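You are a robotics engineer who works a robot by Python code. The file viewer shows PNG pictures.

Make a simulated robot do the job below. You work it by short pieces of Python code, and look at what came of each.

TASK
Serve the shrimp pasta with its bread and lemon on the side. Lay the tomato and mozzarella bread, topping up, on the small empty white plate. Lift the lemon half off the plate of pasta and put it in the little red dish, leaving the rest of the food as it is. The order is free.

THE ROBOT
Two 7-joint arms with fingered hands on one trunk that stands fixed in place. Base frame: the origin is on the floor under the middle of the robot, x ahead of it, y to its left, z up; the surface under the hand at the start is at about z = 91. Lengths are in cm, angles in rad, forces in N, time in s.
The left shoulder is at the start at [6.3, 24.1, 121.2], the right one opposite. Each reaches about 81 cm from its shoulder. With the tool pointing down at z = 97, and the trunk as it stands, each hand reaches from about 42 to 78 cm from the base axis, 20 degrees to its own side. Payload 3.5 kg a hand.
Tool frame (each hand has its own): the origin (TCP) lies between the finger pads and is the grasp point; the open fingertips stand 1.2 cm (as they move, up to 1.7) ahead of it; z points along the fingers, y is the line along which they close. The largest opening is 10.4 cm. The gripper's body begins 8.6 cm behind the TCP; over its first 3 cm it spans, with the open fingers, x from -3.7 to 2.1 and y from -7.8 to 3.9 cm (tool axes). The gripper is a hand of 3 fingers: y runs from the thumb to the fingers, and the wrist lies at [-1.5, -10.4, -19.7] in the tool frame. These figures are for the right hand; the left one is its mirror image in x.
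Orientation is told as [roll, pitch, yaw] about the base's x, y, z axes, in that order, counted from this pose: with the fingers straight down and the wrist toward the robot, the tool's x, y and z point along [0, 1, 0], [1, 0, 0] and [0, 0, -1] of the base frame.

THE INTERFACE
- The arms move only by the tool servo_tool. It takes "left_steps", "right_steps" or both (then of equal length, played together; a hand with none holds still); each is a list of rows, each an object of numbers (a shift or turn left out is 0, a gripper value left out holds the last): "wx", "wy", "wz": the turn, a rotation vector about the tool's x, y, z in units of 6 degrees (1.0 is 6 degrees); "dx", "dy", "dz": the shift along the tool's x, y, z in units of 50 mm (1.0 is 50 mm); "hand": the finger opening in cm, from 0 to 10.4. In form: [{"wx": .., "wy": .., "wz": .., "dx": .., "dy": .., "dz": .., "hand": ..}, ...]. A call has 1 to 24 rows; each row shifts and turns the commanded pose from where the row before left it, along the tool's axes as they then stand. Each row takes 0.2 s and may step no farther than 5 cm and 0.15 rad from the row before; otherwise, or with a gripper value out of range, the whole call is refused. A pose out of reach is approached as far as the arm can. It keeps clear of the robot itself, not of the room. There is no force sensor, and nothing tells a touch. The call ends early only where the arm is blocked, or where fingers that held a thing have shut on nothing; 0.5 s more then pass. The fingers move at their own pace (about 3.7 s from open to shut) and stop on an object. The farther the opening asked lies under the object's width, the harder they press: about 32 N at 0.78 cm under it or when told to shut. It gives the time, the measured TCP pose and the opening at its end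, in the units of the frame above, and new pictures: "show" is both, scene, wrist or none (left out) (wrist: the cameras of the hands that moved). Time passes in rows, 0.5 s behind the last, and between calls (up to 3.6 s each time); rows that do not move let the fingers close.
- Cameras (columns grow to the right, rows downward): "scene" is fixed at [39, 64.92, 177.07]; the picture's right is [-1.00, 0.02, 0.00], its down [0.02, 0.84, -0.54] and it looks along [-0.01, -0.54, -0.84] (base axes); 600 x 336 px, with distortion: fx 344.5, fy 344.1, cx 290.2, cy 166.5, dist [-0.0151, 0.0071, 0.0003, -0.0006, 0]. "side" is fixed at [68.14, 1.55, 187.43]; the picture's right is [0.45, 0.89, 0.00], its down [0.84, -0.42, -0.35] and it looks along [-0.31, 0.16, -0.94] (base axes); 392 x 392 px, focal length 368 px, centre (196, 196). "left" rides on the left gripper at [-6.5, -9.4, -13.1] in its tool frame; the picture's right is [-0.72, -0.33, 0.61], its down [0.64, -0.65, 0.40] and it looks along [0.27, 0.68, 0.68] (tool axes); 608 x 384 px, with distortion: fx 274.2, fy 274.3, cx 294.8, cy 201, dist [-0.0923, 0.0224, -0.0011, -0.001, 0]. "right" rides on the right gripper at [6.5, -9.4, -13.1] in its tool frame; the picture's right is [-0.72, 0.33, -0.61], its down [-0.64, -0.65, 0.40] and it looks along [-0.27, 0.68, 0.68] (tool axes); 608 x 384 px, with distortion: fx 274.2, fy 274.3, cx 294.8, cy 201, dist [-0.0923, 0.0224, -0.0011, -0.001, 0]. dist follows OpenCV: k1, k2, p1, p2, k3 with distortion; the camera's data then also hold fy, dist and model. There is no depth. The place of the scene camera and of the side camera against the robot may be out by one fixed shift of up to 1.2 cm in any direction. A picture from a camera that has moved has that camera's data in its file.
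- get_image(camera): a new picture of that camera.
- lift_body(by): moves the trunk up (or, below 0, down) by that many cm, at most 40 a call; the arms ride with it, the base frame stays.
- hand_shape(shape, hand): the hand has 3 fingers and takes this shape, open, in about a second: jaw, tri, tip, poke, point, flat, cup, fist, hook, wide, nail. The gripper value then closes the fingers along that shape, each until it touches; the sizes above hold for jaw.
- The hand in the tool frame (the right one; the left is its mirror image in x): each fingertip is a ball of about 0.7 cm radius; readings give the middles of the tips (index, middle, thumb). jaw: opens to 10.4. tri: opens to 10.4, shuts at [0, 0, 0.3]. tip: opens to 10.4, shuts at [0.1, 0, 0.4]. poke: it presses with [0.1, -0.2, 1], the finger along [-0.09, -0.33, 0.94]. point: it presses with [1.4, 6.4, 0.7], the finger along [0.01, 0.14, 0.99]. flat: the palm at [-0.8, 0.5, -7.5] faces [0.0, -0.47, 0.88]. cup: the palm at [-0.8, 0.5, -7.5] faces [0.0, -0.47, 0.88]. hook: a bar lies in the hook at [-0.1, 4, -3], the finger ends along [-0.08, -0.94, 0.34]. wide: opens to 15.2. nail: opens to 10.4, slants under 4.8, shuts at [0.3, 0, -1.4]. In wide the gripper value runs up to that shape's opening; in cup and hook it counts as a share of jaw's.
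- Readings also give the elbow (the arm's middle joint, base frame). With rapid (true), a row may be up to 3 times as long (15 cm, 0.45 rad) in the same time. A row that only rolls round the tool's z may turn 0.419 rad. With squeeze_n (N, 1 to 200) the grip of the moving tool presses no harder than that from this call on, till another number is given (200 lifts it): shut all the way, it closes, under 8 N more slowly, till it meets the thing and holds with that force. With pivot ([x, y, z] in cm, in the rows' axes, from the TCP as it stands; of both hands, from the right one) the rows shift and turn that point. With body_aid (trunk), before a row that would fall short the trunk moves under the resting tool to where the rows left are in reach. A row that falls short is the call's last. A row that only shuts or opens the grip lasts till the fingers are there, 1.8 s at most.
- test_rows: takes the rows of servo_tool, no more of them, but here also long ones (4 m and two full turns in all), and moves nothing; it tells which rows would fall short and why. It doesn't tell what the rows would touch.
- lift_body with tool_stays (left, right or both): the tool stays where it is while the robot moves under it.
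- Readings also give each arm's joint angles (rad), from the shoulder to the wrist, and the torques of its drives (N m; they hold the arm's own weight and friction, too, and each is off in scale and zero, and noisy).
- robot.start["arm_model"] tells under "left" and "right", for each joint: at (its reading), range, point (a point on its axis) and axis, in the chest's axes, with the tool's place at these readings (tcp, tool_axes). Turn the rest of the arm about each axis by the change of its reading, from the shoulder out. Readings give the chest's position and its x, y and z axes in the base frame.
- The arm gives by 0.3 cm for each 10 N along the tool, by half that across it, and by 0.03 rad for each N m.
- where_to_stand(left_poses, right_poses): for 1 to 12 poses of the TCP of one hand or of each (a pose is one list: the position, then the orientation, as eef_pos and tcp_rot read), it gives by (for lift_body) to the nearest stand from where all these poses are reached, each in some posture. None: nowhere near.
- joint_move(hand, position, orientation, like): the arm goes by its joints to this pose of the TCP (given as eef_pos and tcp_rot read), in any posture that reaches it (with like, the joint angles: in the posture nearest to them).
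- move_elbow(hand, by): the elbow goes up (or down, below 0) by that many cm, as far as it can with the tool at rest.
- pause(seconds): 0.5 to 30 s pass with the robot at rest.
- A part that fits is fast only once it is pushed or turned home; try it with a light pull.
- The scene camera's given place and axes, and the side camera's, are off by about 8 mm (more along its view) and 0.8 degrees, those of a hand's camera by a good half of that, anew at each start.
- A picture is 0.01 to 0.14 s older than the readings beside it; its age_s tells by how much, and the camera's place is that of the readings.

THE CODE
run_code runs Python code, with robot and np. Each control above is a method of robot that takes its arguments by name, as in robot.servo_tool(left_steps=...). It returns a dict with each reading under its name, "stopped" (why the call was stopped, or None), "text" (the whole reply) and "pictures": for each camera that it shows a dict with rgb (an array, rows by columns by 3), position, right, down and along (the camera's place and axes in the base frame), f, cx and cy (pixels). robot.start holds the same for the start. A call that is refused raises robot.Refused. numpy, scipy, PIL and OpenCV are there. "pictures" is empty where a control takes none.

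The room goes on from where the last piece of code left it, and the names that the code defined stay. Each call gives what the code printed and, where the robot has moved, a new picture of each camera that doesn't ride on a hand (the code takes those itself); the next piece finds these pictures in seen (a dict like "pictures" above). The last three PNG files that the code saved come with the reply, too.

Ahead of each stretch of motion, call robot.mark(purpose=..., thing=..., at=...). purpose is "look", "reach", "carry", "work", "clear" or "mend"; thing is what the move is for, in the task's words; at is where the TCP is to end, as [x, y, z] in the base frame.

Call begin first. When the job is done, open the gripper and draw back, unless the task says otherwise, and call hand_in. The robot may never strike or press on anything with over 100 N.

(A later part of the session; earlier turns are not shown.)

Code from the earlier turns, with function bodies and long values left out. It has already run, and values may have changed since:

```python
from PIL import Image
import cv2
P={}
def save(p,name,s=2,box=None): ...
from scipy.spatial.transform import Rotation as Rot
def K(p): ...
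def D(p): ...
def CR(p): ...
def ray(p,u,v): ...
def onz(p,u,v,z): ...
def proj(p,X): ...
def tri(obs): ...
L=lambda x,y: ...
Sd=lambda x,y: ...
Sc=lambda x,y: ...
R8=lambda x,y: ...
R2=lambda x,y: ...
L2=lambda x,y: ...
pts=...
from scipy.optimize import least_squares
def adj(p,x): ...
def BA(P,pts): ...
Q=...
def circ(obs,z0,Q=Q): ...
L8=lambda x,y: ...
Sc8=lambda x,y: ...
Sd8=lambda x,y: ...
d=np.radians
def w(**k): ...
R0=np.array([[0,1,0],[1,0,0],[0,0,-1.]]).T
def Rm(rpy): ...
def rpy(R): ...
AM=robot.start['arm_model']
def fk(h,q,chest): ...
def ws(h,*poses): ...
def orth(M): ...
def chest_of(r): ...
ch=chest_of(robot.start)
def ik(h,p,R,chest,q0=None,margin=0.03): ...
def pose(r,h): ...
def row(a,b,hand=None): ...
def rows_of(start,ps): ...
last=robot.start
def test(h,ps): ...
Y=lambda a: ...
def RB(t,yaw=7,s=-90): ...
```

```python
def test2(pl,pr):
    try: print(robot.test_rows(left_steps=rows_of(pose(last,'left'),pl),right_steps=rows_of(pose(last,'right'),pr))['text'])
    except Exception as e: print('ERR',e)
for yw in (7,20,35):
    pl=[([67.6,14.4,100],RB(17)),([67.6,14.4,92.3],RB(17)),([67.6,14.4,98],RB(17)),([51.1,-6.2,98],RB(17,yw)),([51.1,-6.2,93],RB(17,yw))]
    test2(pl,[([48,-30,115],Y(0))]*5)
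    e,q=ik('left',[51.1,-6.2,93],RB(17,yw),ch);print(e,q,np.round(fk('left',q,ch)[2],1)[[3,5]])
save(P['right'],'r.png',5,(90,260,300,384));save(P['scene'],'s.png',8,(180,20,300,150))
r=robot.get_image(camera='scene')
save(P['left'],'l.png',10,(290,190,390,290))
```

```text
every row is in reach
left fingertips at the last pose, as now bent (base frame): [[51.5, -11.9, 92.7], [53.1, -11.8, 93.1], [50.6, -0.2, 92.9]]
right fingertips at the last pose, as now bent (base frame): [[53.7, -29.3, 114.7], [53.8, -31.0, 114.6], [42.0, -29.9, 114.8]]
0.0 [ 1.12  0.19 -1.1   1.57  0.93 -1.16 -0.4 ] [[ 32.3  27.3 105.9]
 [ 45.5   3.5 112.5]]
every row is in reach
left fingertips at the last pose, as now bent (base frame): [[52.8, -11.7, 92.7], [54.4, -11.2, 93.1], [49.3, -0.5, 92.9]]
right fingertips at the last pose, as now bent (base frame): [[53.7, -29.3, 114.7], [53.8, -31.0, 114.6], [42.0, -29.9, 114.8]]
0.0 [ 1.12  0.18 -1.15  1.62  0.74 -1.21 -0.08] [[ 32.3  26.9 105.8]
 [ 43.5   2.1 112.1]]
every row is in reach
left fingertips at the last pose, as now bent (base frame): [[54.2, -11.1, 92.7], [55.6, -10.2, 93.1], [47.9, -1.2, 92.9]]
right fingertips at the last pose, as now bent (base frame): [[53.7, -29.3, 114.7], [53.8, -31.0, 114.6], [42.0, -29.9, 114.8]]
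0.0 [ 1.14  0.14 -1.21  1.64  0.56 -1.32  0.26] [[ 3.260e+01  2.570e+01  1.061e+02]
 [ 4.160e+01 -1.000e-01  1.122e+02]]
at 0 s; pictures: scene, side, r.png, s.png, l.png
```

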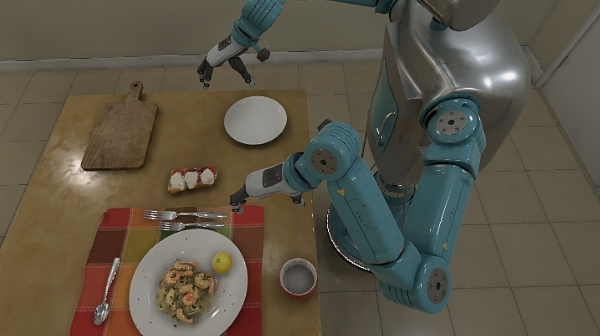

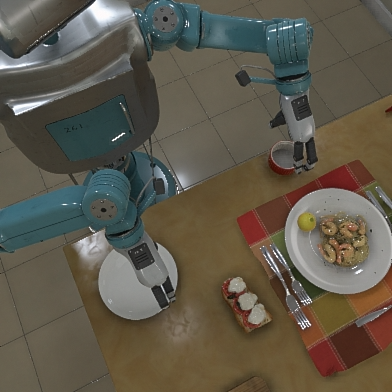

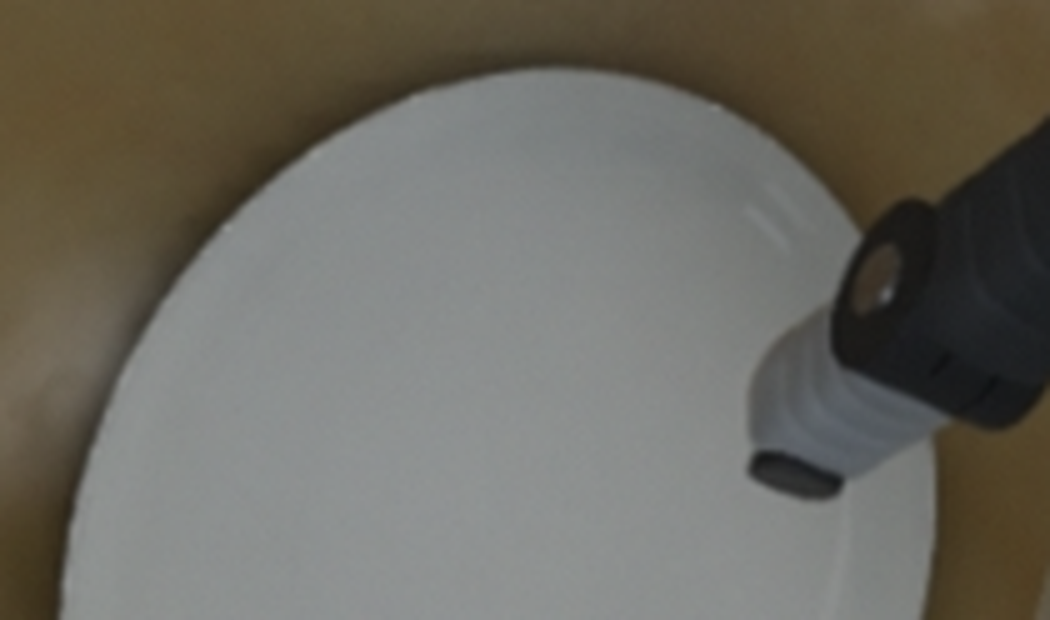

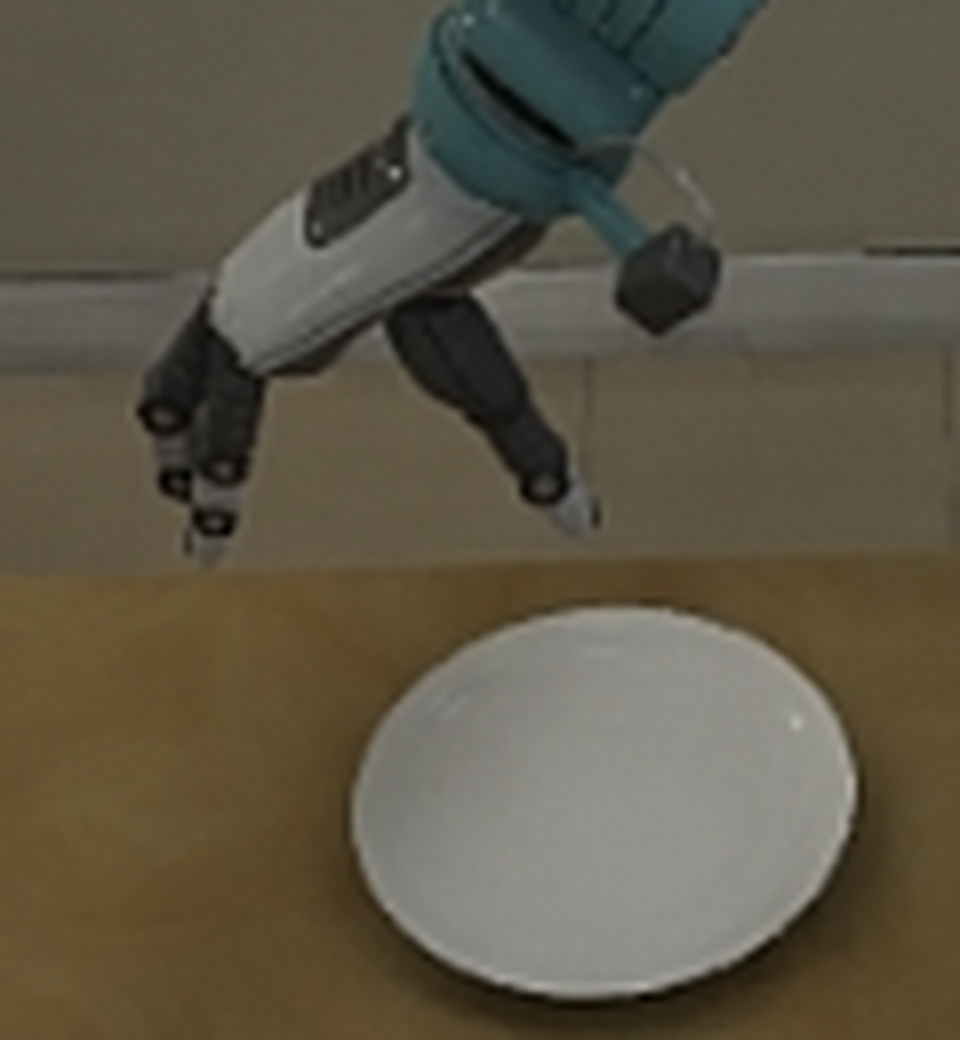

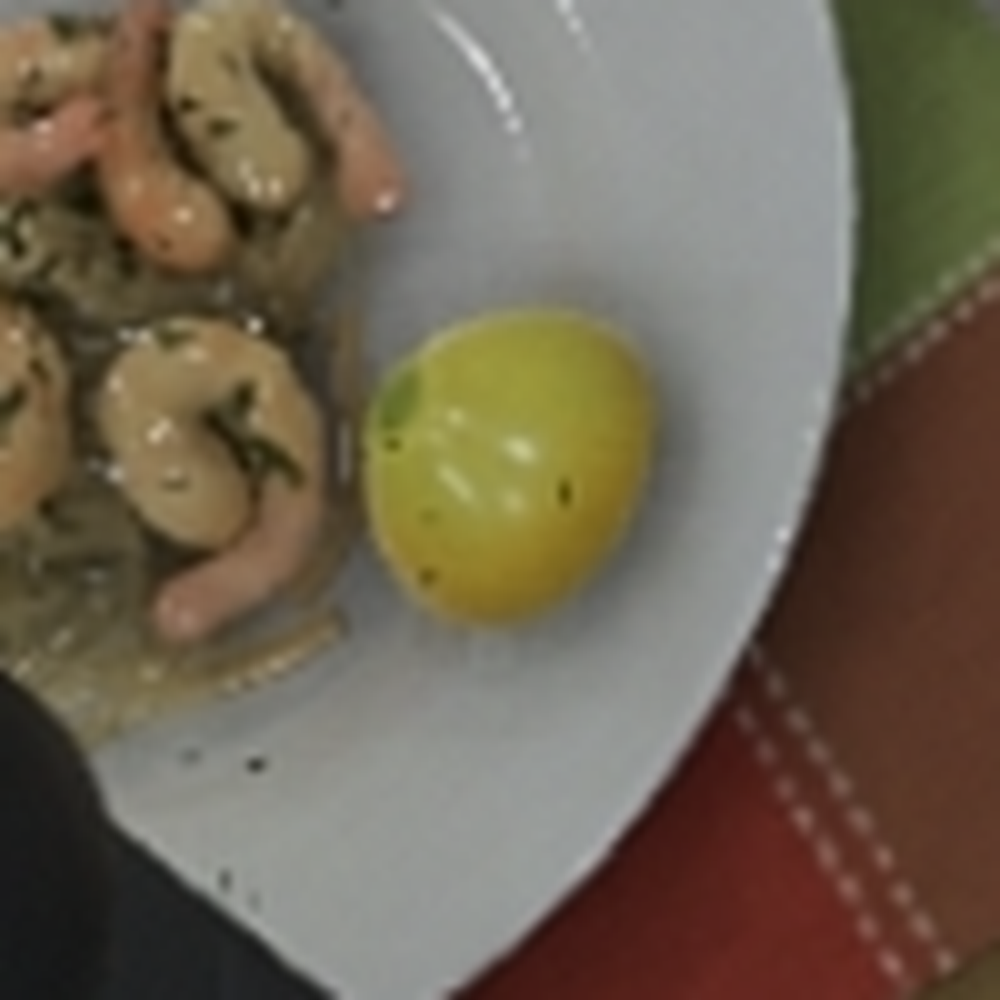

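```python
from scipy.spatial.transform import Slerp
from math import comb
def bez(ctrl,s):
    c=np.array(ctrl,float);n=len(c)-1;return sum(comb(n,i)*s**i*(1-s)**(n-i)*c[i] for i in range(n+1))
ease=lambda t:(1-np.cos(np.pi*t))/2
def path(a,ctrl,R1,n,h0=None,h1=None,rwin=(0,1),hwin=(0,1)):
    sl=Slerp([0,1],Rot.from_matrix([a[1],R1]));out=[]
    for k in range(1,n+1):
        t=k/n;s=ease(t);sr=ease(np.clip((t-rwin[0])/(rwin[1]-rwin[0]),0,1))
        h=None if h1 is None else h0+(h1-h0)*np.clip((t-hwin[0])/(hwin[1]-hwin[0]),0,1)
        out.append((bez([a[0]]+list(ctrl),s),sl(sr).as_matrix(),h))
    return out
cmd={h:pose(last,h) for h in('left','right')}
def go(left=None,right=None,**k):
    global last
    a={}
    if left:a['left_steps']=rows_of(cmd['left'],left)
    if right:a['right_steps']=rows_of(cmd['right'],right)
    last=robot.servo_tool(**a,**k)
    for h,ps in(('left',left),('right',right)):
        if ps:
            cmd[h]=(np.array(ps[-1][0],float),ps[-1][1])
            print(h,'cmd',cmd[h][0].round(2),rpy(cmd[h][1]).round(3))
            for s in('eef_pos','tcp_rot','width','fingertips','joint angles','joint torques','elbow'):print('  ',s,last[h+'_'+s])
    print('stopped',last['stopped'],'chest',last['chest position'],'t',last['time'])
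    if last['stopped']:print(last['text'])
    return last
robot.mark(purpose='reach',thing='lemon half',at=[57.7,39.3,93.8])
go(left=path(cmd['left'],[[56,39,111],[57.7,39.3,100]],Y(-57),13,10.4,7.5))
print(last['text'])
def snap(cs=('scene','side','left','right')):
    return {c:robot.get_image(camera=c)['pictures'][c] for c in cs}
P1=snap();r1=last
save(P1['left'],'l.png',2);save(P1['scene'],'s.png',6,(160,190,330,336));save(P1['side'],'r.png',6,(250,140,392,300))
```

```text
left cmd [ 57.7  39.3 100. ] [ 0.     0.    -0.995]
   eef_pos [57.71, 39.34, 100.21]
   tcp_rot [-0.006, -0.002, -0.99]
   width 7.62
   fingertips [[-0.63, 4.7, 0.52], [1.15, 4.31, 0.38], [-0.04, -3.91, 0.4]]
   joint angles [1.166, 0.794, -0.485, 1.042, 1.431, -1.574, -0.97]
   joint torques [13.96, 5.27, 3.54, 3.48, 0.55, 0.51, 0.09]
   elbow [26.92, 44.65, 112.43]
stopped None chest [4.29, 0.09, 121.37] t 3.1
time: 3.1
left_eef_pos: [57.71, 39.34, 100.21]
left_tcp_rot: [-0.006, -0.002, -0.99]
left_width: 7.62
left_shape: jaw
left_fingertips: [[-0.63, 4.7, 0.52], [1.15, 4.31, 0.38], [-0.04, -3.91, 0.4]]
left_joint angles: [1.166, 0.794, -0.485, 1.042, 1.431, -1.574, -0.97]
left_joint torques: [13.96, 5.27, 3.54, 3.48, 0.55, 0.51, 0.09]
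left_elbow: [26.92, 44.65, 112.43]
right_eef_pos: [55.6, -0.5, 113.39]
right_tcp_rot: [0.0, 0.0, 0.001]
right_width: 10.36
right_shape: jaw
right_fingertips: [[0.49, 5.82, 0.34], [-1.04, 5.91, 0.33], [-0.02, -5.9, 0.26]]
right_joint angles: [1.817, 0.201, -1.339, 1.51, -2.087, 1.644, -1.911]
right_joint torques: [14.25, 0.32, 6.0, -0.33, -0.77, -0.25, 0.09]
right_elbow: [36.12, -27.57, 125.77]
left joints allow a turn about the tool's z of: [0.349, -3.316]
trunk travel left (down, up): [-30.9, 44.5]
chest position: [4.29, 0.09, 121.37]
chest axes: [[0.9927, 0.0, -0.1206], [0.0, 1.0, 0.0], [0.1206, 0.0, 0.9927]]
at 3 s; pictures: scene, side, l.png, s.png, r.png
```

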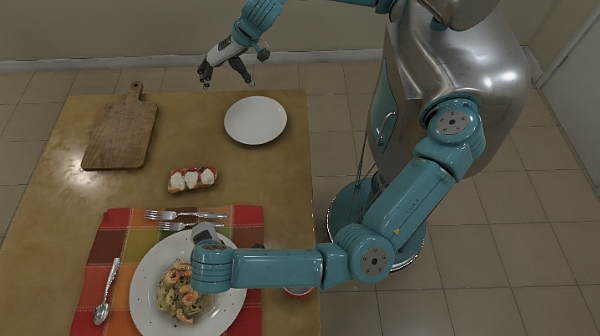

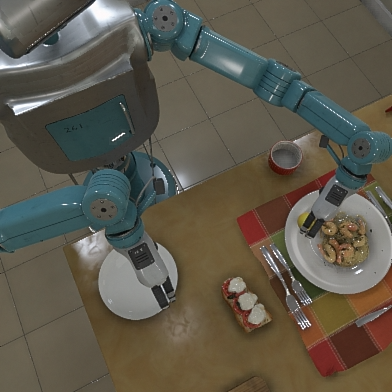

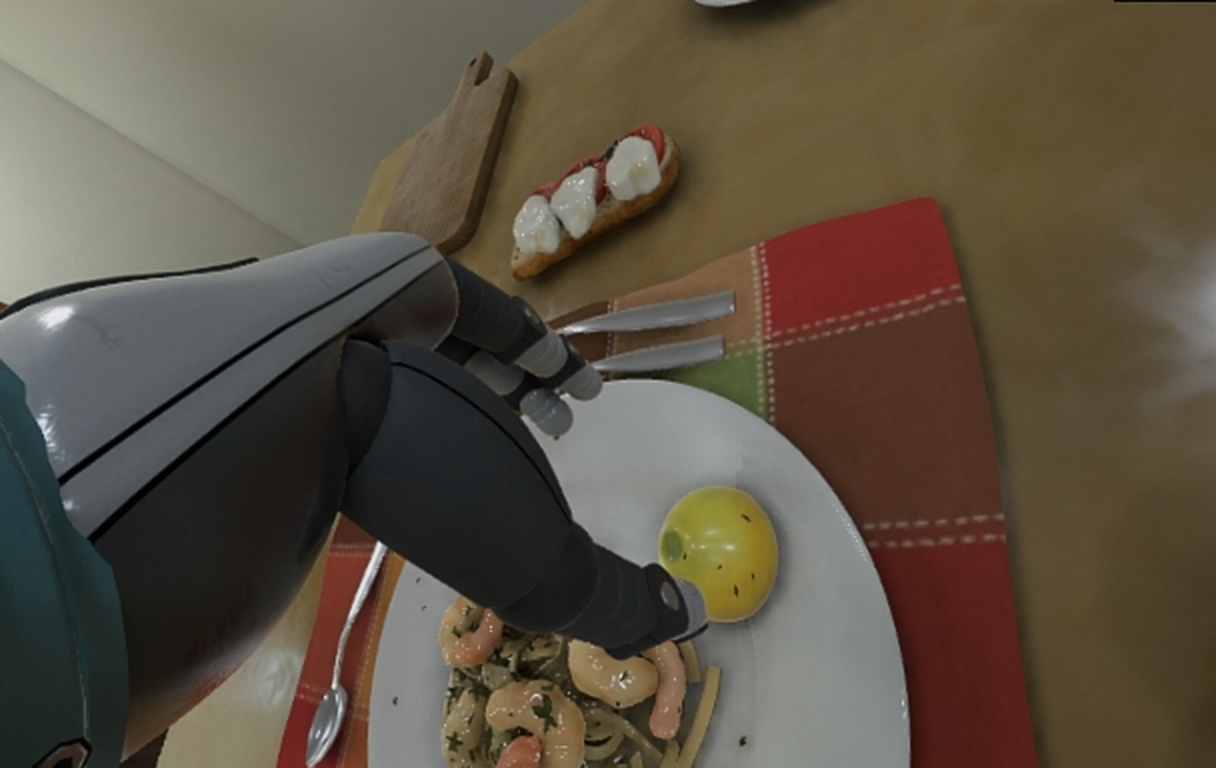

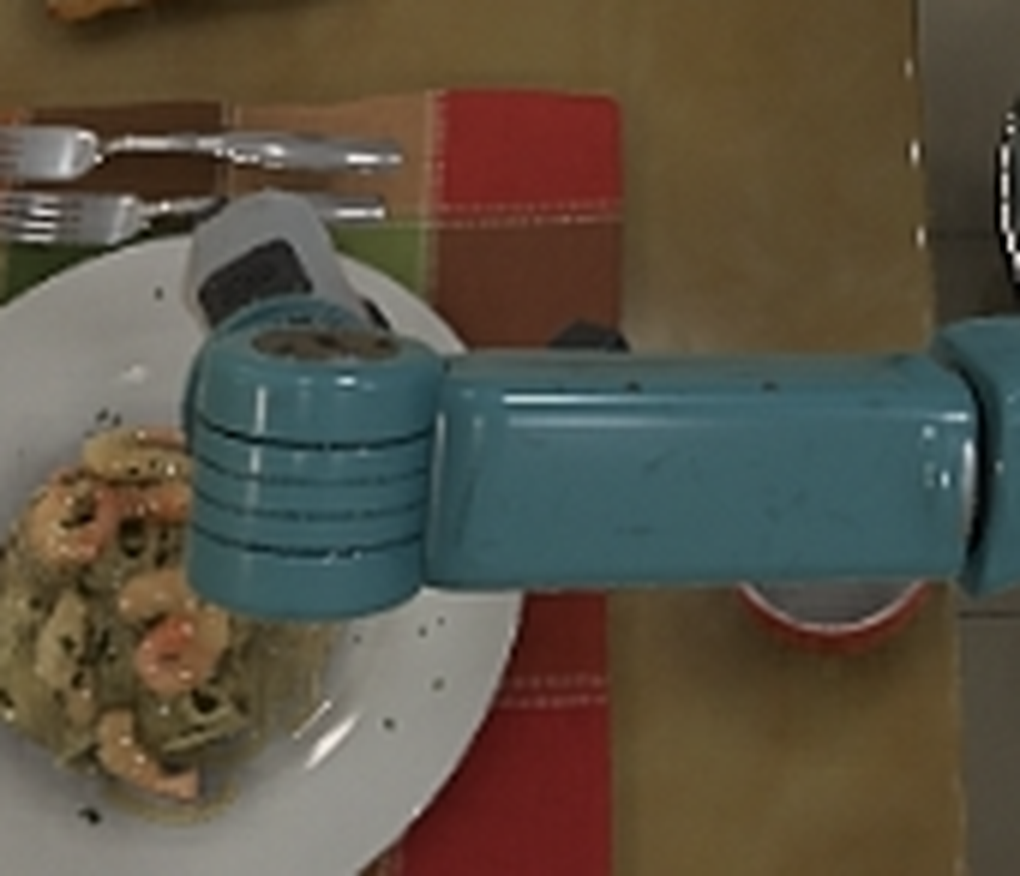

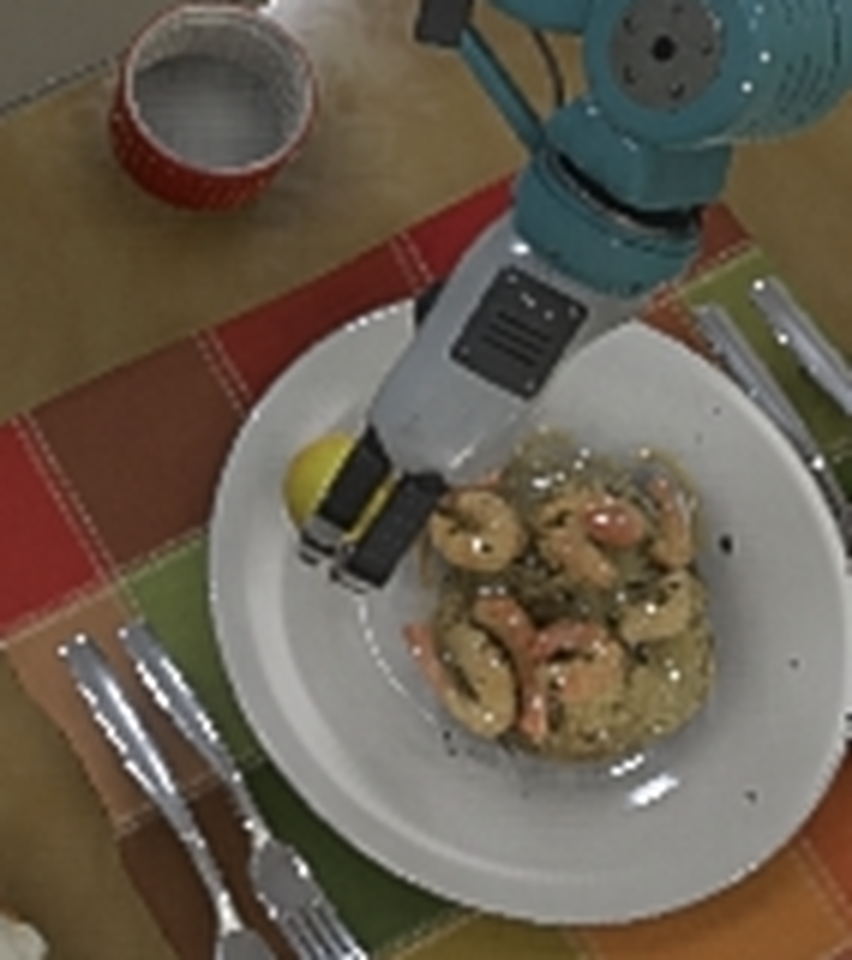

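```python
V={c:(c,P[c]) for c in P};V['l1']=('left',P1['left'])
A2=lambda x,y:('l1',x/2-.5,y/2-.5)
L10=lambda x,y:('left',290+x/10-.5,190+y/10-.5)
for k,o in {'cross':A2(764,342),'corner':A2(935,199),'st1':A2(962,292),'st2':A2(758,246),'f1':A2(735,303),'f2':A2(724,347),'nub':A2(672,545),'bc':A2(513,274),'ps':A2(557,436),'ch1':A2(638,181)}.items(): pts[k].append(o)
pts['ls1']=[L10(565,491),A2(745,518),Sc8(231,173)]
pts['ls2']=[L10(428,577),A2(736,590)]
pts['ls3']=[L10(393,443),A2(684,564)]
pts['ls4']=[L10(430,516),A2(721,567)]
pts['sp']=[L10(257,765),A2(743,741),Sd(624,398),Sc8(192,451)]
pts['noodle']=[L10(338,622),A2(713,668)]
pts['st3']=[L2(765,577),A2(1004,527),Sd(421,326),Sc8(498,204)]
def adjc(p,x):
    q=dict(p);C=orth(CR(p));q['position']=np.array(p['position'])+C.T@x[:3]
    C2=(C.T@Rot.from_rotvec(x[3:]).as_matrix()).T
    q['right'],q['down'],q['along']=C2;return q
cams=['left','right','scene','side']
def BA2(fixed=[]):
    global E,Q
    names=list(pts);X0=np.array([tri([(V[c][1],a,b) for c,a,b in pts[k]])[0] for k in names])
    def mk(x): return {v:adjc(p,x[6*cams.index(c):6*cams.index(c)+6]) for v,(c,p) in V.items()}
    def f(x):
        Q=mk(x);X=x[24:].reshape(-1,3);r=[]
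        for i,c in enumerate(cams):
            s=(0.7,0.009) if c in('scene','side') else (0.28,0.005)
            r+=list(x[6*i:6*i+3]/s[0])+list(x[6*i+3:6*i+6]/s[1])
        for k,Xk in zip(names,X):
            for c,a,b in pts[k]: r+=list((proj(Q[c],Xk)[0]-[a,b])/0.7)
        for Xk,(c,a,b),sg in fixed: r+=list((proj(Q[c],Xk)[0]-[a,b])/sg)
        return np.array(r)
    s=least_squares(f,np.r_[np.zeros(24),X0.ravel()],loss='soft_l1',x_scale='jac',max_nfev=60)
    Q=mk(s.x);E={c:s.x[6*i:6*i+6] for i,c in enumerate(cams)}
    for c in cams: print(c,E[c][:3].round(2),np.degrees(E[c][3:]).round(2))
    for k in names: print(k,tri([(Q[c],a,b) for c,a,b in pts[k]]))
BA2()
def tips(r,h):
    p,R=pose(r,h);return np.array([p+R@t for t in r[h+'_fingertips']])
def over(p,X,name,s,box,rad=None):
    im=np.array(Image.fromarray(np.asarray(p['rgb']).astype('uint8')).crop(box).resize(((box[2]-box[0])*s,(box[3]-box[1])*s),Image.LANCZOS))
    for x,(u,v) in zip(X,proj(p,X)):
        c=(int((u+.5-box[0])*s),int((v+.5-box[1])*s));cv2.circle(im,c,2,(0,255,255),-1)
        if rad:cv2.circle(im,c,int(rad*p['f']*s/((x-p['position'])@p['along'])),(0,255,255),1)
    Image.fromarray(im).save(name)
rr=robot.get_image(camera='left');print(rr.keys(),rr['text'])
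over(Q['l1'],tips(r1,'left'),'l.png',5,(240,160,460,384),0.7)
over(adjc(P1['side'],E['side']),np.r_[tips(r1,'left'),tips(r1,'right')],'s.png',6,(140,200,330,320),0.7)
over(Q['scene'],np.r_[tips(robot.start,'left'),tips(r1,'right')],'r.png',6,(180,60,320,225),0.7)
```

```text
left [-0.4   0.81  0.2 ] [-0.72  0.27  0.12]
right [-0.17  0.07 -0.4 ] [ 0.15 -0.12 -0.01]
scene [-0.38  0.18 -0.87] [-0.46 -1.03  0.23]
side [ 0.34  0.89 -0.09] [-0.23 -0.09 -0.34]
cross (array([56.24, 29.67, 90.8 ]), [0.08, 0.01, 0.15, 0.07])
corner (array([47.96, 24.24, 91.07]), [0.07, 0.06, 0.23, 0.16])
st1 (array([47.67, 29.74, 91.09]), [0.04, 0.01, 0.1, 0.06])
st2 (array([56.34, 23.73, 91.11]), [0.07, 0.09, 0.03, 0.03])
f1 (array([57.82, 26.7 , 90.82]), [0.07, 0.01, 0.12, 0.05])
f2 (array([58.38, 29.32, 90.82]), [0.02, 0.01, 0.02, 0.01])
nub (array([57.85, 40.47, 95.74]), [0.09, 0.08, 0.06, 0.03])
bc (array([74.59, 19.48, 92.4 ]), [0.06, 0.1, 0.07, 0.13, 0.16])
bs (array([74.25, 18.2 , 92.91]), [0.01, 0.06, 0.06])
b1 (array([65.66, 13.19, 93.56]), [0.05, 0.15, 0.29, 0.15])
b2 (array([68.26, 13.42, 93.69]), [0.14, 0.11, 0.14, 0.33])
ps (array([67.55, 33.66, 92.6 ]), [0.11, 0.09, 0.1, 0.08])
n1 (array([71.3 , 26.32, 91.56]), [0.07, 0.04, 0.07, 0.1])
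n2 (array([68.95, 29.45, 91.34]), [0.1, 0.02, 0.08, 0.07])
ch1 (array([63.39, 16.68, 93.13]), [0.17, 0.11, 0.09])
ch3 (array([71.26, 18.11, 93.53]), [0.03, 0.03])
cross2 (array([84.38, 29.56, 90.74]), [0.15, 0.17, 0.18, 0.07])
ls1 (array([55.62, 39.26, 94.48]), [0.05, 0.05, 0.08])
ls2 (array([55.95, 41.85, 94.36]), [0.01, 0.01])
ls3 (array([57.72, 41.06, 95.1 ]), [0.03, 0.03])
ls4 (array([56.3 , 41.14, 95.01]), [0.04, 0.04])
sp (array([56.6 , 46.85, 91.95]), [0.01, 0.01, 0.05, 0.05])
noodle (array([57.97, 44.49, 91.75]), [0.03, 0.03])
st3 (array([47.75, 39.35, 91.17]), [0.08, 0.05, 0.12, 0.05])
dict_keys(['stopped', 'text', 'taken', 'pictures']) taken
at 3 s; pictures: l.png, s.png, r.png
```

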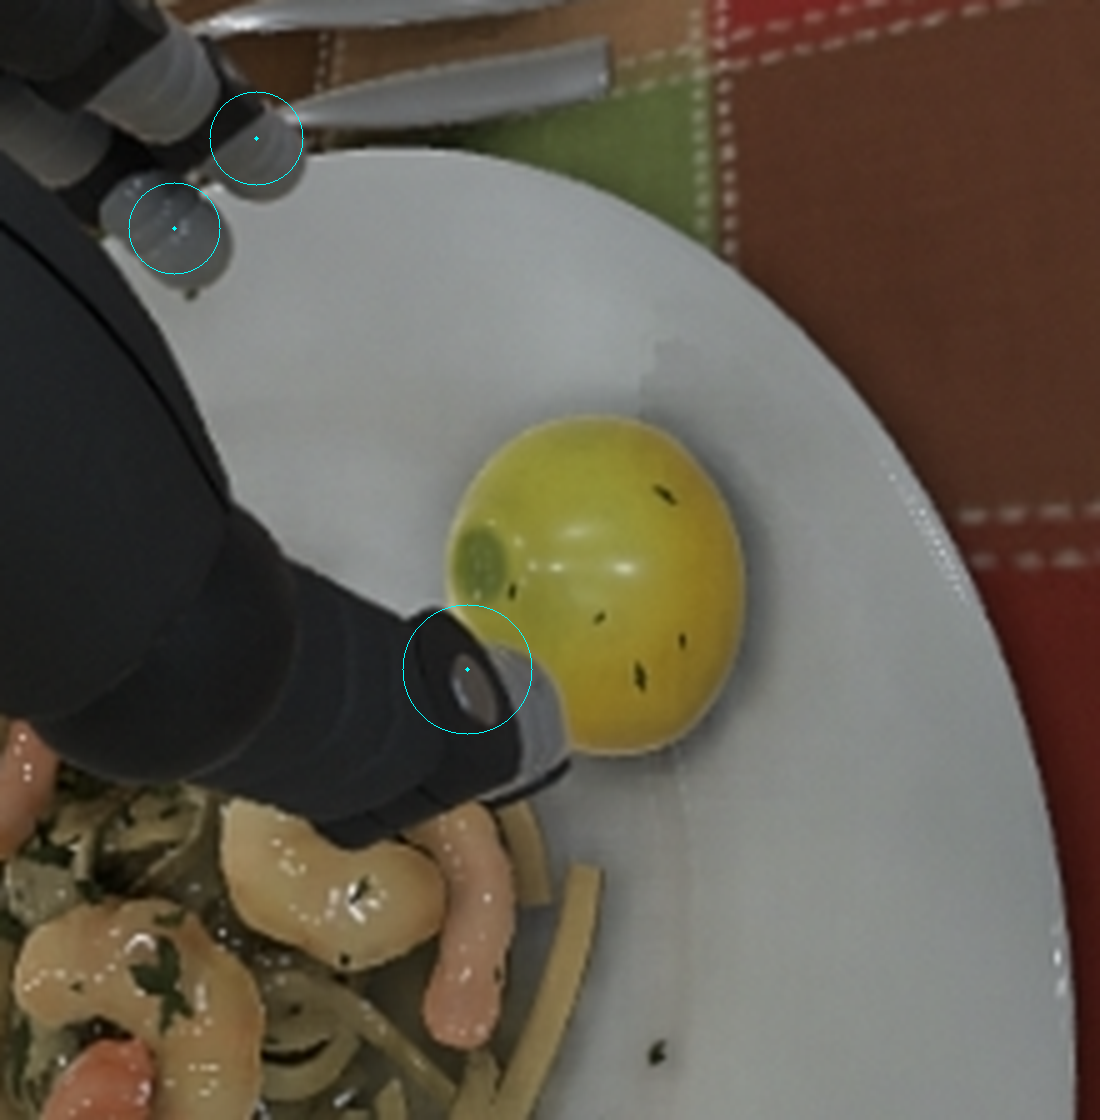

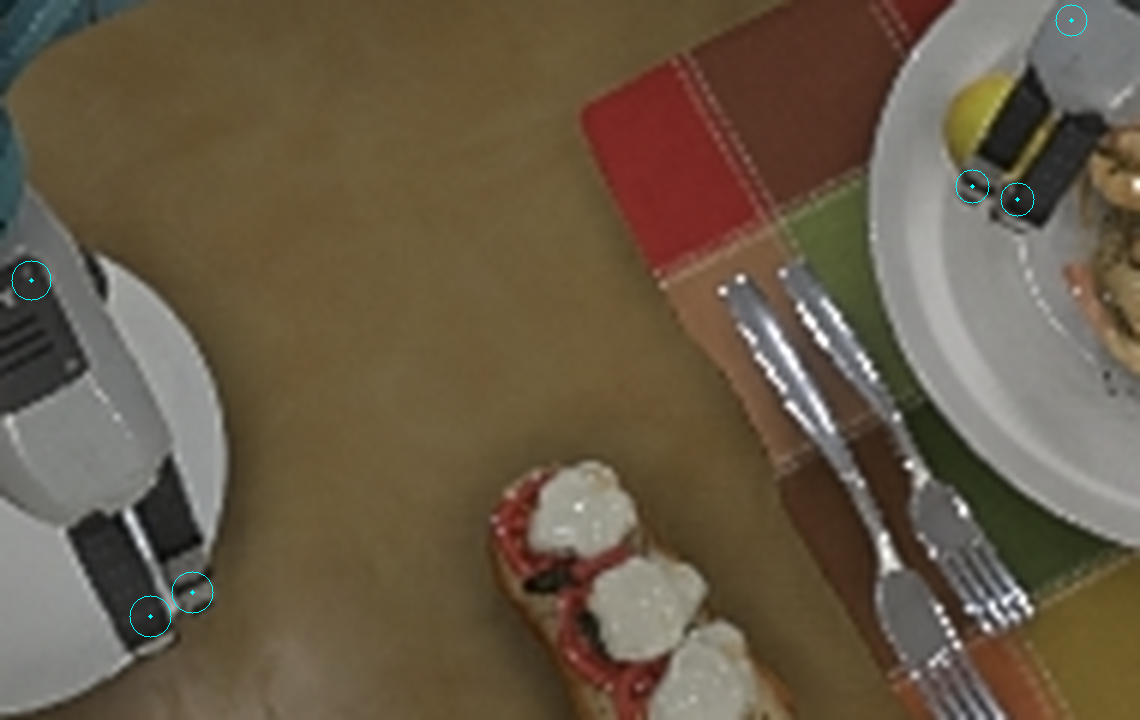

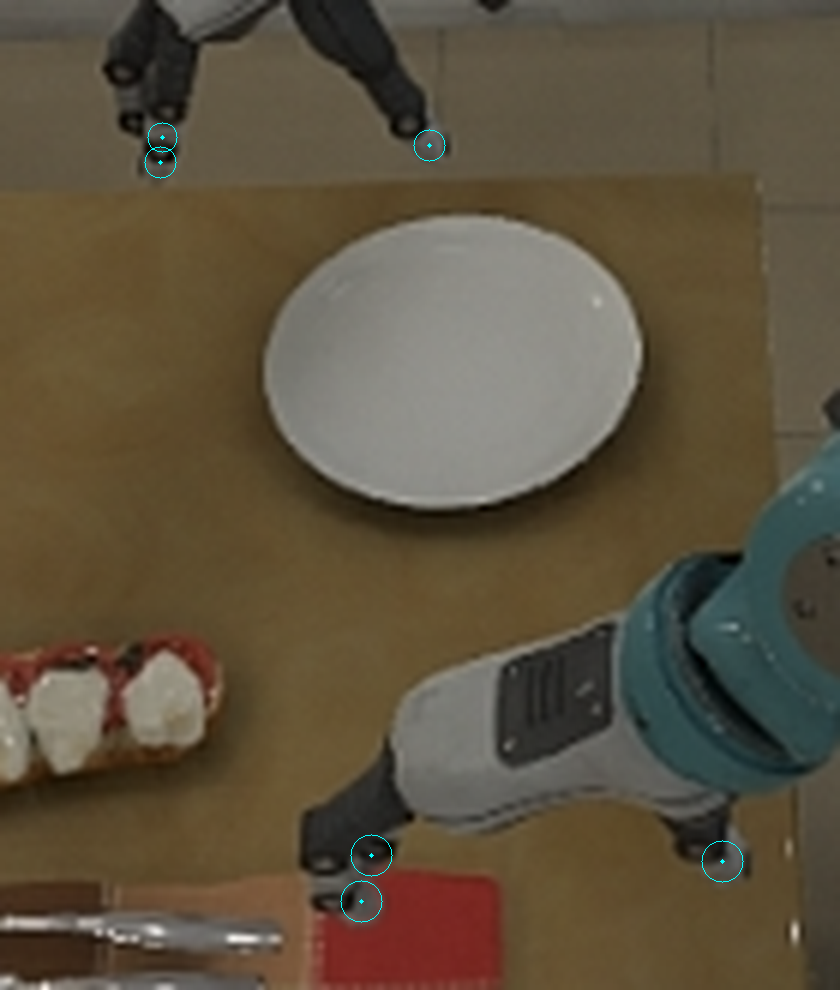

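```python
P1b=snap(('left',))['left'];print({k:v for k,v in P1b.items() if k!='rgb'});print({k:v for k,v in P1['left'].items() if k!='rgb'})
print(robot.test_rows(left_steps=[{'dx':0}])['text']);print(tips(r1,'left'))
over(P1b,tips(r1,'left'),'l.png',7,(240,160,380,340),0.7)
over(P['left'],tips(robot.start,'left'),'r.png',6,(240,150,380,370),0.7)
over(P['right'],tips(robot.start,'right'),'s.png',6,(220,150,360,370),0.7)
for r,p in((robot.start,P['left']),(r1,P1['left'])):
    a,R=pose(r,'left');print(R.T@(p['position']-a),(CR(p)@R).round(4))
```

```text
{'position': array([ 47.03,  43.74, 113.31]), 'right': array([-0.783 , -0.1244, -0.6095]), 'down': array([ 0.1764,  0.8951, -0.4093]), 'along': array([ 0.5966, -0.428 , -0.6789]), 'f': 274.2, 'cx': 294.8, 'cy': 201.0, 'fy': 274.3, 'dist': array([-0.0923,  0.0224, -0.0011, -0.001 ,  0.    ]), 'model': 'radial', 'age_s': 0.031}
{'position': array([ 47.03,  43.74, 113.31]), 'right': array([-0.783 , -0.1244, -0.6095]), 'down': array([ 0.1764,  0.8951, -0.4093]), 'along': array([ 0.5966, -0.428 , -0.6789]), 'f': 274.2, 'cx': 294.8, 'cy': 201.0, 'fy': 274.3, 'dist': array([-0.0923,  0.0224, -0.0011, -0.001 ,  0.    ]), 'model': 'radial', 'age_s': 0.031}
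every row is in reach
left fingertips at the last pose, as now bent (base frame): [[59.9, 35.2, 99.5], [61.0, 36.5, 99.7], [55.7, 42.7, 99.7]]
[[59.76010839 35.06244234 99.70319036]
 [61.03477958 36.36581931 99.83172765]
 [55.52961873 42.58492258 99.802428  ]]
[ -6.34935683  -9.35365532 -13.26      ] [[-0.7188 -0.3271  0.6135]
 [ 0.6417 -0.6516  0.4044]
 [ 0.2676  0.6844  0.6783]]
[ -6.59311864  -9.51230296 -13.07972779] [[-0.7192 -0.3268  0.6132]
 [ 0.641  -0.6524  0.4042]
 [ 0.268   0.6838  0.6787]]
at 3 s; pictures: scene, side, l.png, r.png, s.png
```

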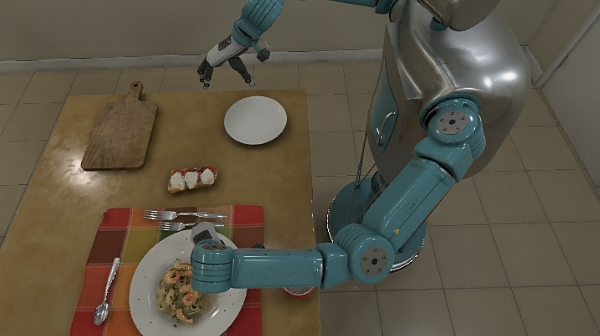

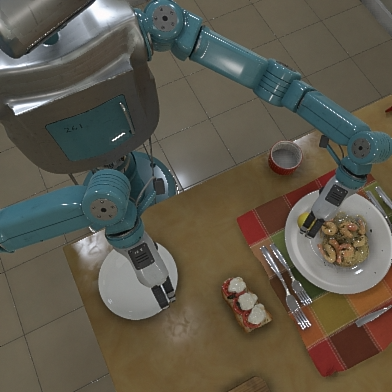

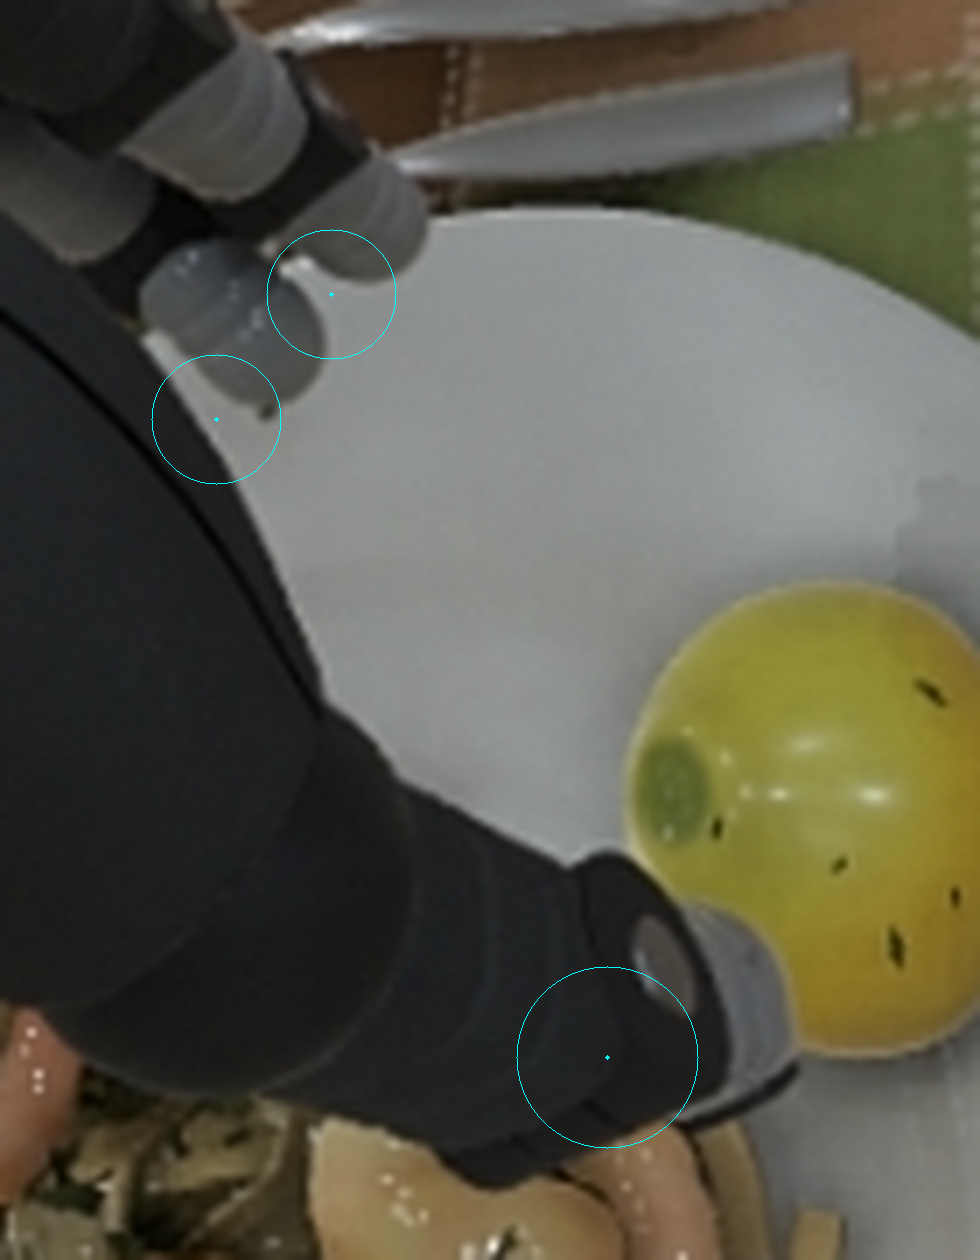

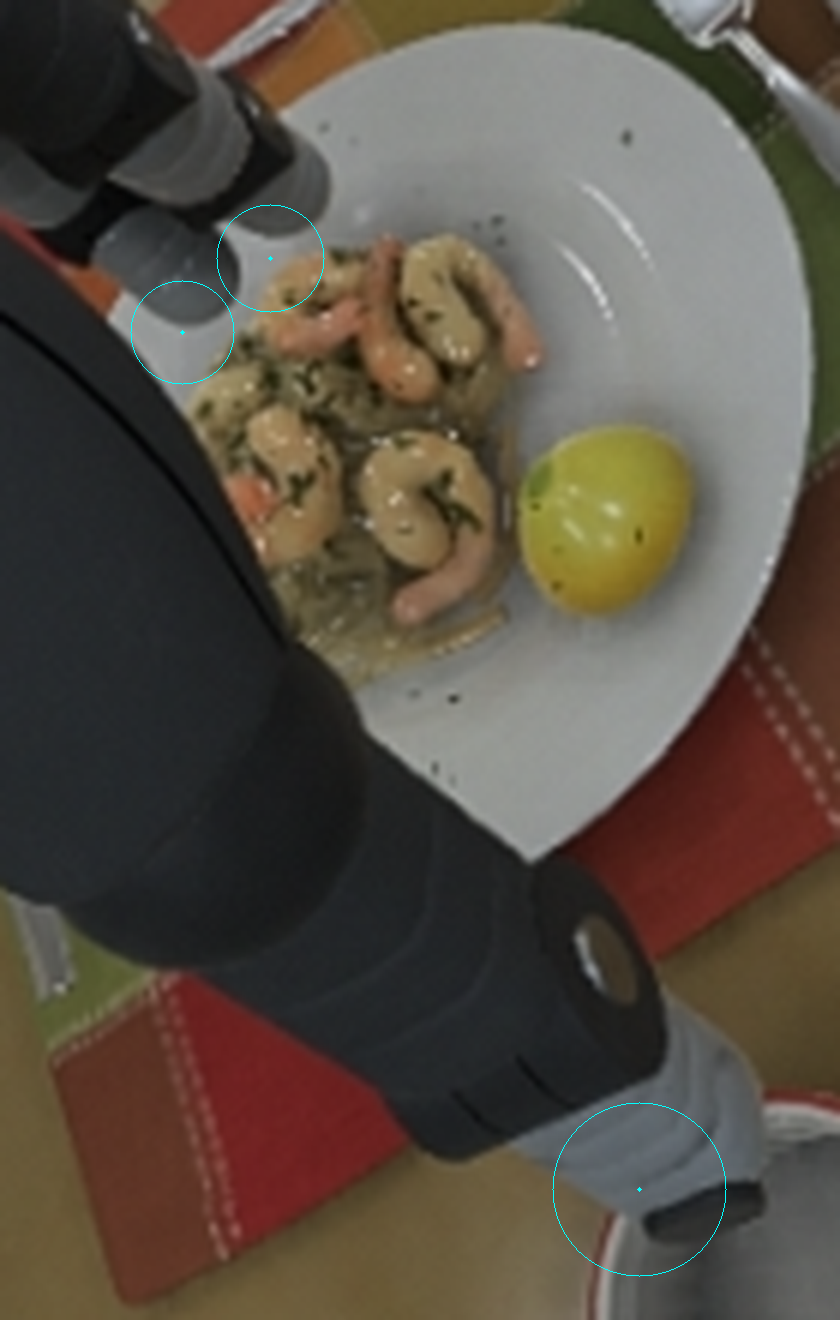

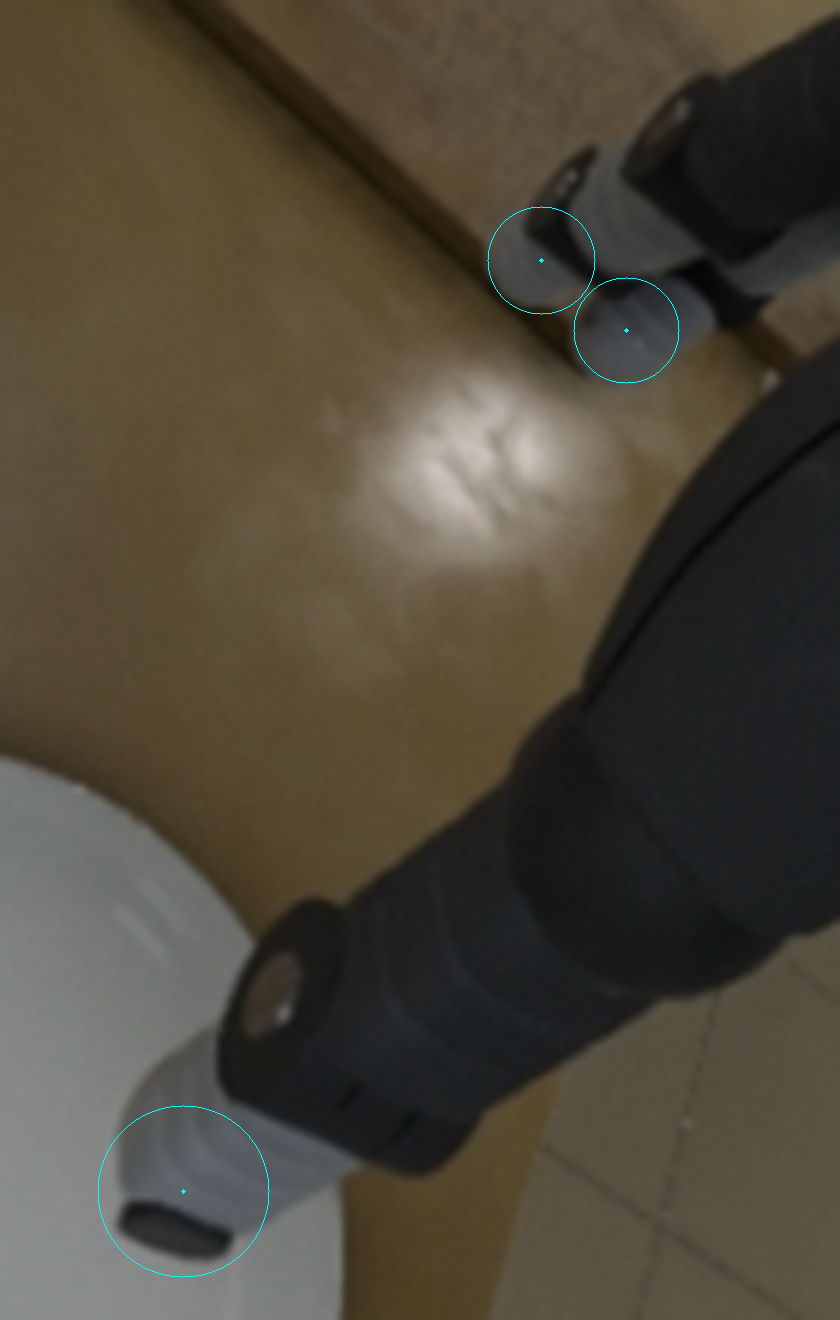

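```python
CT={'left':dict(P['left'],position=np.array([-6.5,-9.42,-13.13]),right=np.array([-0.719,-0.327,0.6133]),down=np.array([0.6413,-0.652,0.4043]),along=np.array([0.2678,0.6841,0.6785]))}
CT['right']=dict(P['right'],position=np.array([6.5,-9.42,-13.13]),right=np.array([-0.719,0.327,-0.6133]),down=np.array([-0.6413,-0.652,0.4043]),along=np.array([-0.2678,0.6841,0.6785]))
cv=lambda x,y,s,x0,y0:(x0+x/s-.5,y0+y/s-.5)
FT=[('left',[-0.58,5.85,0.3],cv(280,188,6,240,150),1.5),('left',[1.1,5.93,0.4],cv(186,272,6,240,150),1.5),('left',[0,-5.95,0.2],cv(680,1135,6,240,150),4),
('right',[0.55,5.85,0.3],cv(545,257,6,220,150),1.5),('right',[-1.07,5.9,0.37],cv(630,328,6,220,150),1.5),('right',[0,-5.95,0.22],cv(200,1165,6,220,150),4),
('left',[-0.63,4.7,0.52],cv(368,222,7,240,160),2),('left',[1.15,4.31,0.38],cv(262,343,7,240,160),2),('left',[-0.04,-3.91,0.4],cv(700,1005,7,240,160),5)]
def fproj(p,X):
    Xc=(np.atleast_2d(X)-p['position'])@CR(p).T;x=Xc[:,0]/Xc[:,2];y=Xc[:,1]/Xc[:,2];k1,k2,p1,p2,_=D(p);r2=x*x+y*y;g=1+k1*r2+k2*r2*r2
    return np.c_[p['f']*(x*g+2*p1*x*y+p2*(r2+2*x*x))+p['cx'],p.get('fy',p['f'])*(y*g+p1*(r2+2*y*y)+2*p2*x*y)+p['cy']]
def BA3(show=True):
    global E,Q,XP
    names=list(pts);X0=np.array([tri([(V[c][1],a,b) for c,a,b in pts[k]])[0] for k in names])
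    hv=[v for v in V if V[v][0] in CT];n0=24+6*len(hv)
    ob={v:[(i,a,b) for i,k in enumerate(names) for c,a,b in pts[k] if c==v] for v in V}
    def mk(x):
        o={}
        for v,(c,p) in V.items():
            e=x[6*cams.index(c):6*cams.index(c)+6].copy()
            if v in hv:
                n=x[24+6*hv.index(v):30+6*hv.index(v)];tc=CR(CT[c])@(-CT[c]['position'])
                e=e+np.r_[n[:3]-np.cross(n[3:],tc),n[3:]]
            o[v]=adjc(p,e)
        return o
    def f(x):
        Q=mk(x);X=x[n0:].reshape(-1,3);r=[]
        for i,c in enumerate(cams):
            s=(0.8,0.01) if c in('scene','side') else (0.4,0.007)
            r+=list(x[6*i:6*i+3]/s[0])+list(x[6*i+3:6*i+6]/s[1])
        r+=list((x[24:n0].reshape(-1,6)/([0.1]*3+[0.002]*3)).ravel())
        for v,o in ob.items():
            if o:o=np.array(o);r+=list(((fproj(Q[v],X[o[:,0].astype(int)])-o[:,1:])/0.7).ravel())
        for c,t,uv,sg in FT: r+=list((fproj(adjc(CT[c],x[6*cams.index(c):6*cams.index(c)+6]),np.array(t))[0]-uv)/sg)
        return np.array(r)
    s=least_squares(f,np.r_[np.zeros(n0),X0.ravel()],loss='soft_l1',f_scale=1.5,x_scale='jac',max_nfev=80)
    Q=mk(s.x);E={c:s.x[6*i:6*i+6] for i,c in enumerate(cams)};XP=dict(zip(names,s.x[n0:].reshape(-1,3)))
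    for c in cams: print(c,E[c][:3].round(2),np.degrees(E[c][3:]).round(2))
    print(s.x[24:n0].reshape(-1,6).round(3))
    if show:print({k:list(map(float,v.round(2))) for k,v in XP.items()})
BA3()
A5=lambda x,y:('l1',240+x/5-.5,160+y/5-.5)
Sd6=lambda x,y:('side',250+x/6-.5,140+y/6-.5)
dishobs=[L8(400,275),L8(520,315),L8(640,420),L8(710,620),L8(162,560),L8(185,430),L8(175,650),Sc8(785,190),Sc8(645,330),Sc8(932,330),Sc8(790,480),Sc8(685,440),Sc8(890,232),Sd(357,130),Sd(420,59),Sd(430,193),Sd(380,177),Sd6(310,85)]
plateobs=[Sd8(105,410),Sd8(228,153),Sd8(400,720),Sd8(190,630),Sd8(743,380),Sd8(670,180),Sd8(600,645),R2(400,547),R2(207,750),R2(260,620),R2(553,720),R2(500,586),Sc(522,185),Sc(711,175),Sc(620,107),Sc(615,254)]
print('dish',circ(dishobs,96,Q),'plate',circ(plateobs,93,Q))
print('big',circ([Sd(424,530),Sd(660,290),Sd(740,820),Sd(500,705),L(180,520),L(428,800),L(335,1090),Sc(445,506),Sc(593,660),Sc(238,710),R2(136,50),R2(10,163),A5(420,148),A5(720,262),A5(950,520),A5(1072,1000)],94,Q))
lem=[L10(653,400),L10(495,628),L10(364,470),L10(545,310),L10(600,560),L10(420,345),L10(405,580),L10(630,345),Sd(487,460),Sd(580,462),Sd(535,411),Sd(535,508),Sc8(98,230),Sc8(257,210),Sc8(185,134),Sc8(170,313),A5(590,415),A5(745,590),A5(620,756),A5(446,570),A5(490,460),A5(700,468),A5(705,705),A5(462,625)]
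def lf(x):
    c=x[:3];R=Rot.from_rotvec([x[3],x[4],0]).as_matrix();S=np.array([x[5],x[5],x[6]]);r=[]
    for v,a,b in lem:
        o,dd=ray(Q[v],a,b);t0=(c-o)@dd;X=(o+np.outer(np.linspace(t0-5,t0+5,1001),dd)-c)@R
        r.append(np.min(np.maximum((np.linalg.norm(X/S,axis=1)-1)*x[5],-X[:,2]-x[7])))
    return r+[x[7]*0.02]
s=least_squares(lf,[57.5,40.1,92.5,0,0,2.5,3.3,0.3],diff_step=None);print(s.x.round(2),np.round(s.fun,2))
```

```text
left [-0.49  0.58  0.35] [-0.62  0.42  0.12]
right [-0.21  0.09 -0.37] [0.18 0.02 0.07]
scene [-0.69  0.08 -0.44] [-0.42 -0.91  0.31]
side [0.47 0.97 0.24] [-0.2  -0.18 -0.24]
[[ 0.052  0.055  0.002 -0.     0.001  0.   ]
 [ 0.001  0.01  -0.015  0.     0.     0.   ]
 [-0.071 -0.013 -0.007  0.     0.    -0.   ]]
{'cross': [56.26, 29.45, 91.13], 'corner': [47.98, 24.19, 91.31], 'st1': [47.74, 29.55, 91.43], 'st2': [56.33, 23.57, 91.39], 'f1': [57.82, 26.56, 91.05], 'f2': [58.39, 29.13, 91.09], 'nub': [57.93, 40.21, 95.91], 'bc': [74.51, 19.31, 92.63], 'bs': [74.15, 18.04, 93.13], 'b1': [65.63, 13.13, 93.85], 'b2': [68.15, 13.36, 93.83], 'ps': [67.53, 33.38, 92.8], 'n1': [71.22, 26.14, 91.79], 'n2': [68.88, 29.25, 91.59], 'ch1': [63.34, 16.61, 93.38], 'ch3': [71.16, 17.98, 93.76], 'cross2': [84.18, 29.35, 91.01], 'ls1': [55.69, 39.03, 94.66], 'ls2': [56.01, 41.57, 94.6], 'ls3': [57.74, 40.79, 95.32], 'ls4': [56.33, 40.88, 95.23], 'sp': [56.66, 46.53, 92.18], 'noodle': [58.03, 44.18, 91.99], 'st3': [47.85, 39.07, 91.47]}
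dish (array([38.91, 44.32, 95.51,  4.19]), np.float64(0.11)) plate (array([50.92, -5.88, 92.97,  9.97]), np.float64(0.11))
big (array([65.05, 44.95, 93.11, 14.09]), np.float64(0.12))
[ 5.759e+01  3.994e+01  9.282e+01  8.000e-02 -3.300e-01  2.500e+00
  3.040e+00 -3.500e-01] [-0.05  0.05 -0.08  0.03 -0.35 -0.04  0.03  0.13 -0.06 -0.16  0.09  0.28
  0.01 -0.08  0.15  0.29  0.13 -0.15  0.17 -0.12  0.01 -0.03  0.02 -0.26
 -0.01]
at 3 s; pictures: none, as the robot has not moved
```

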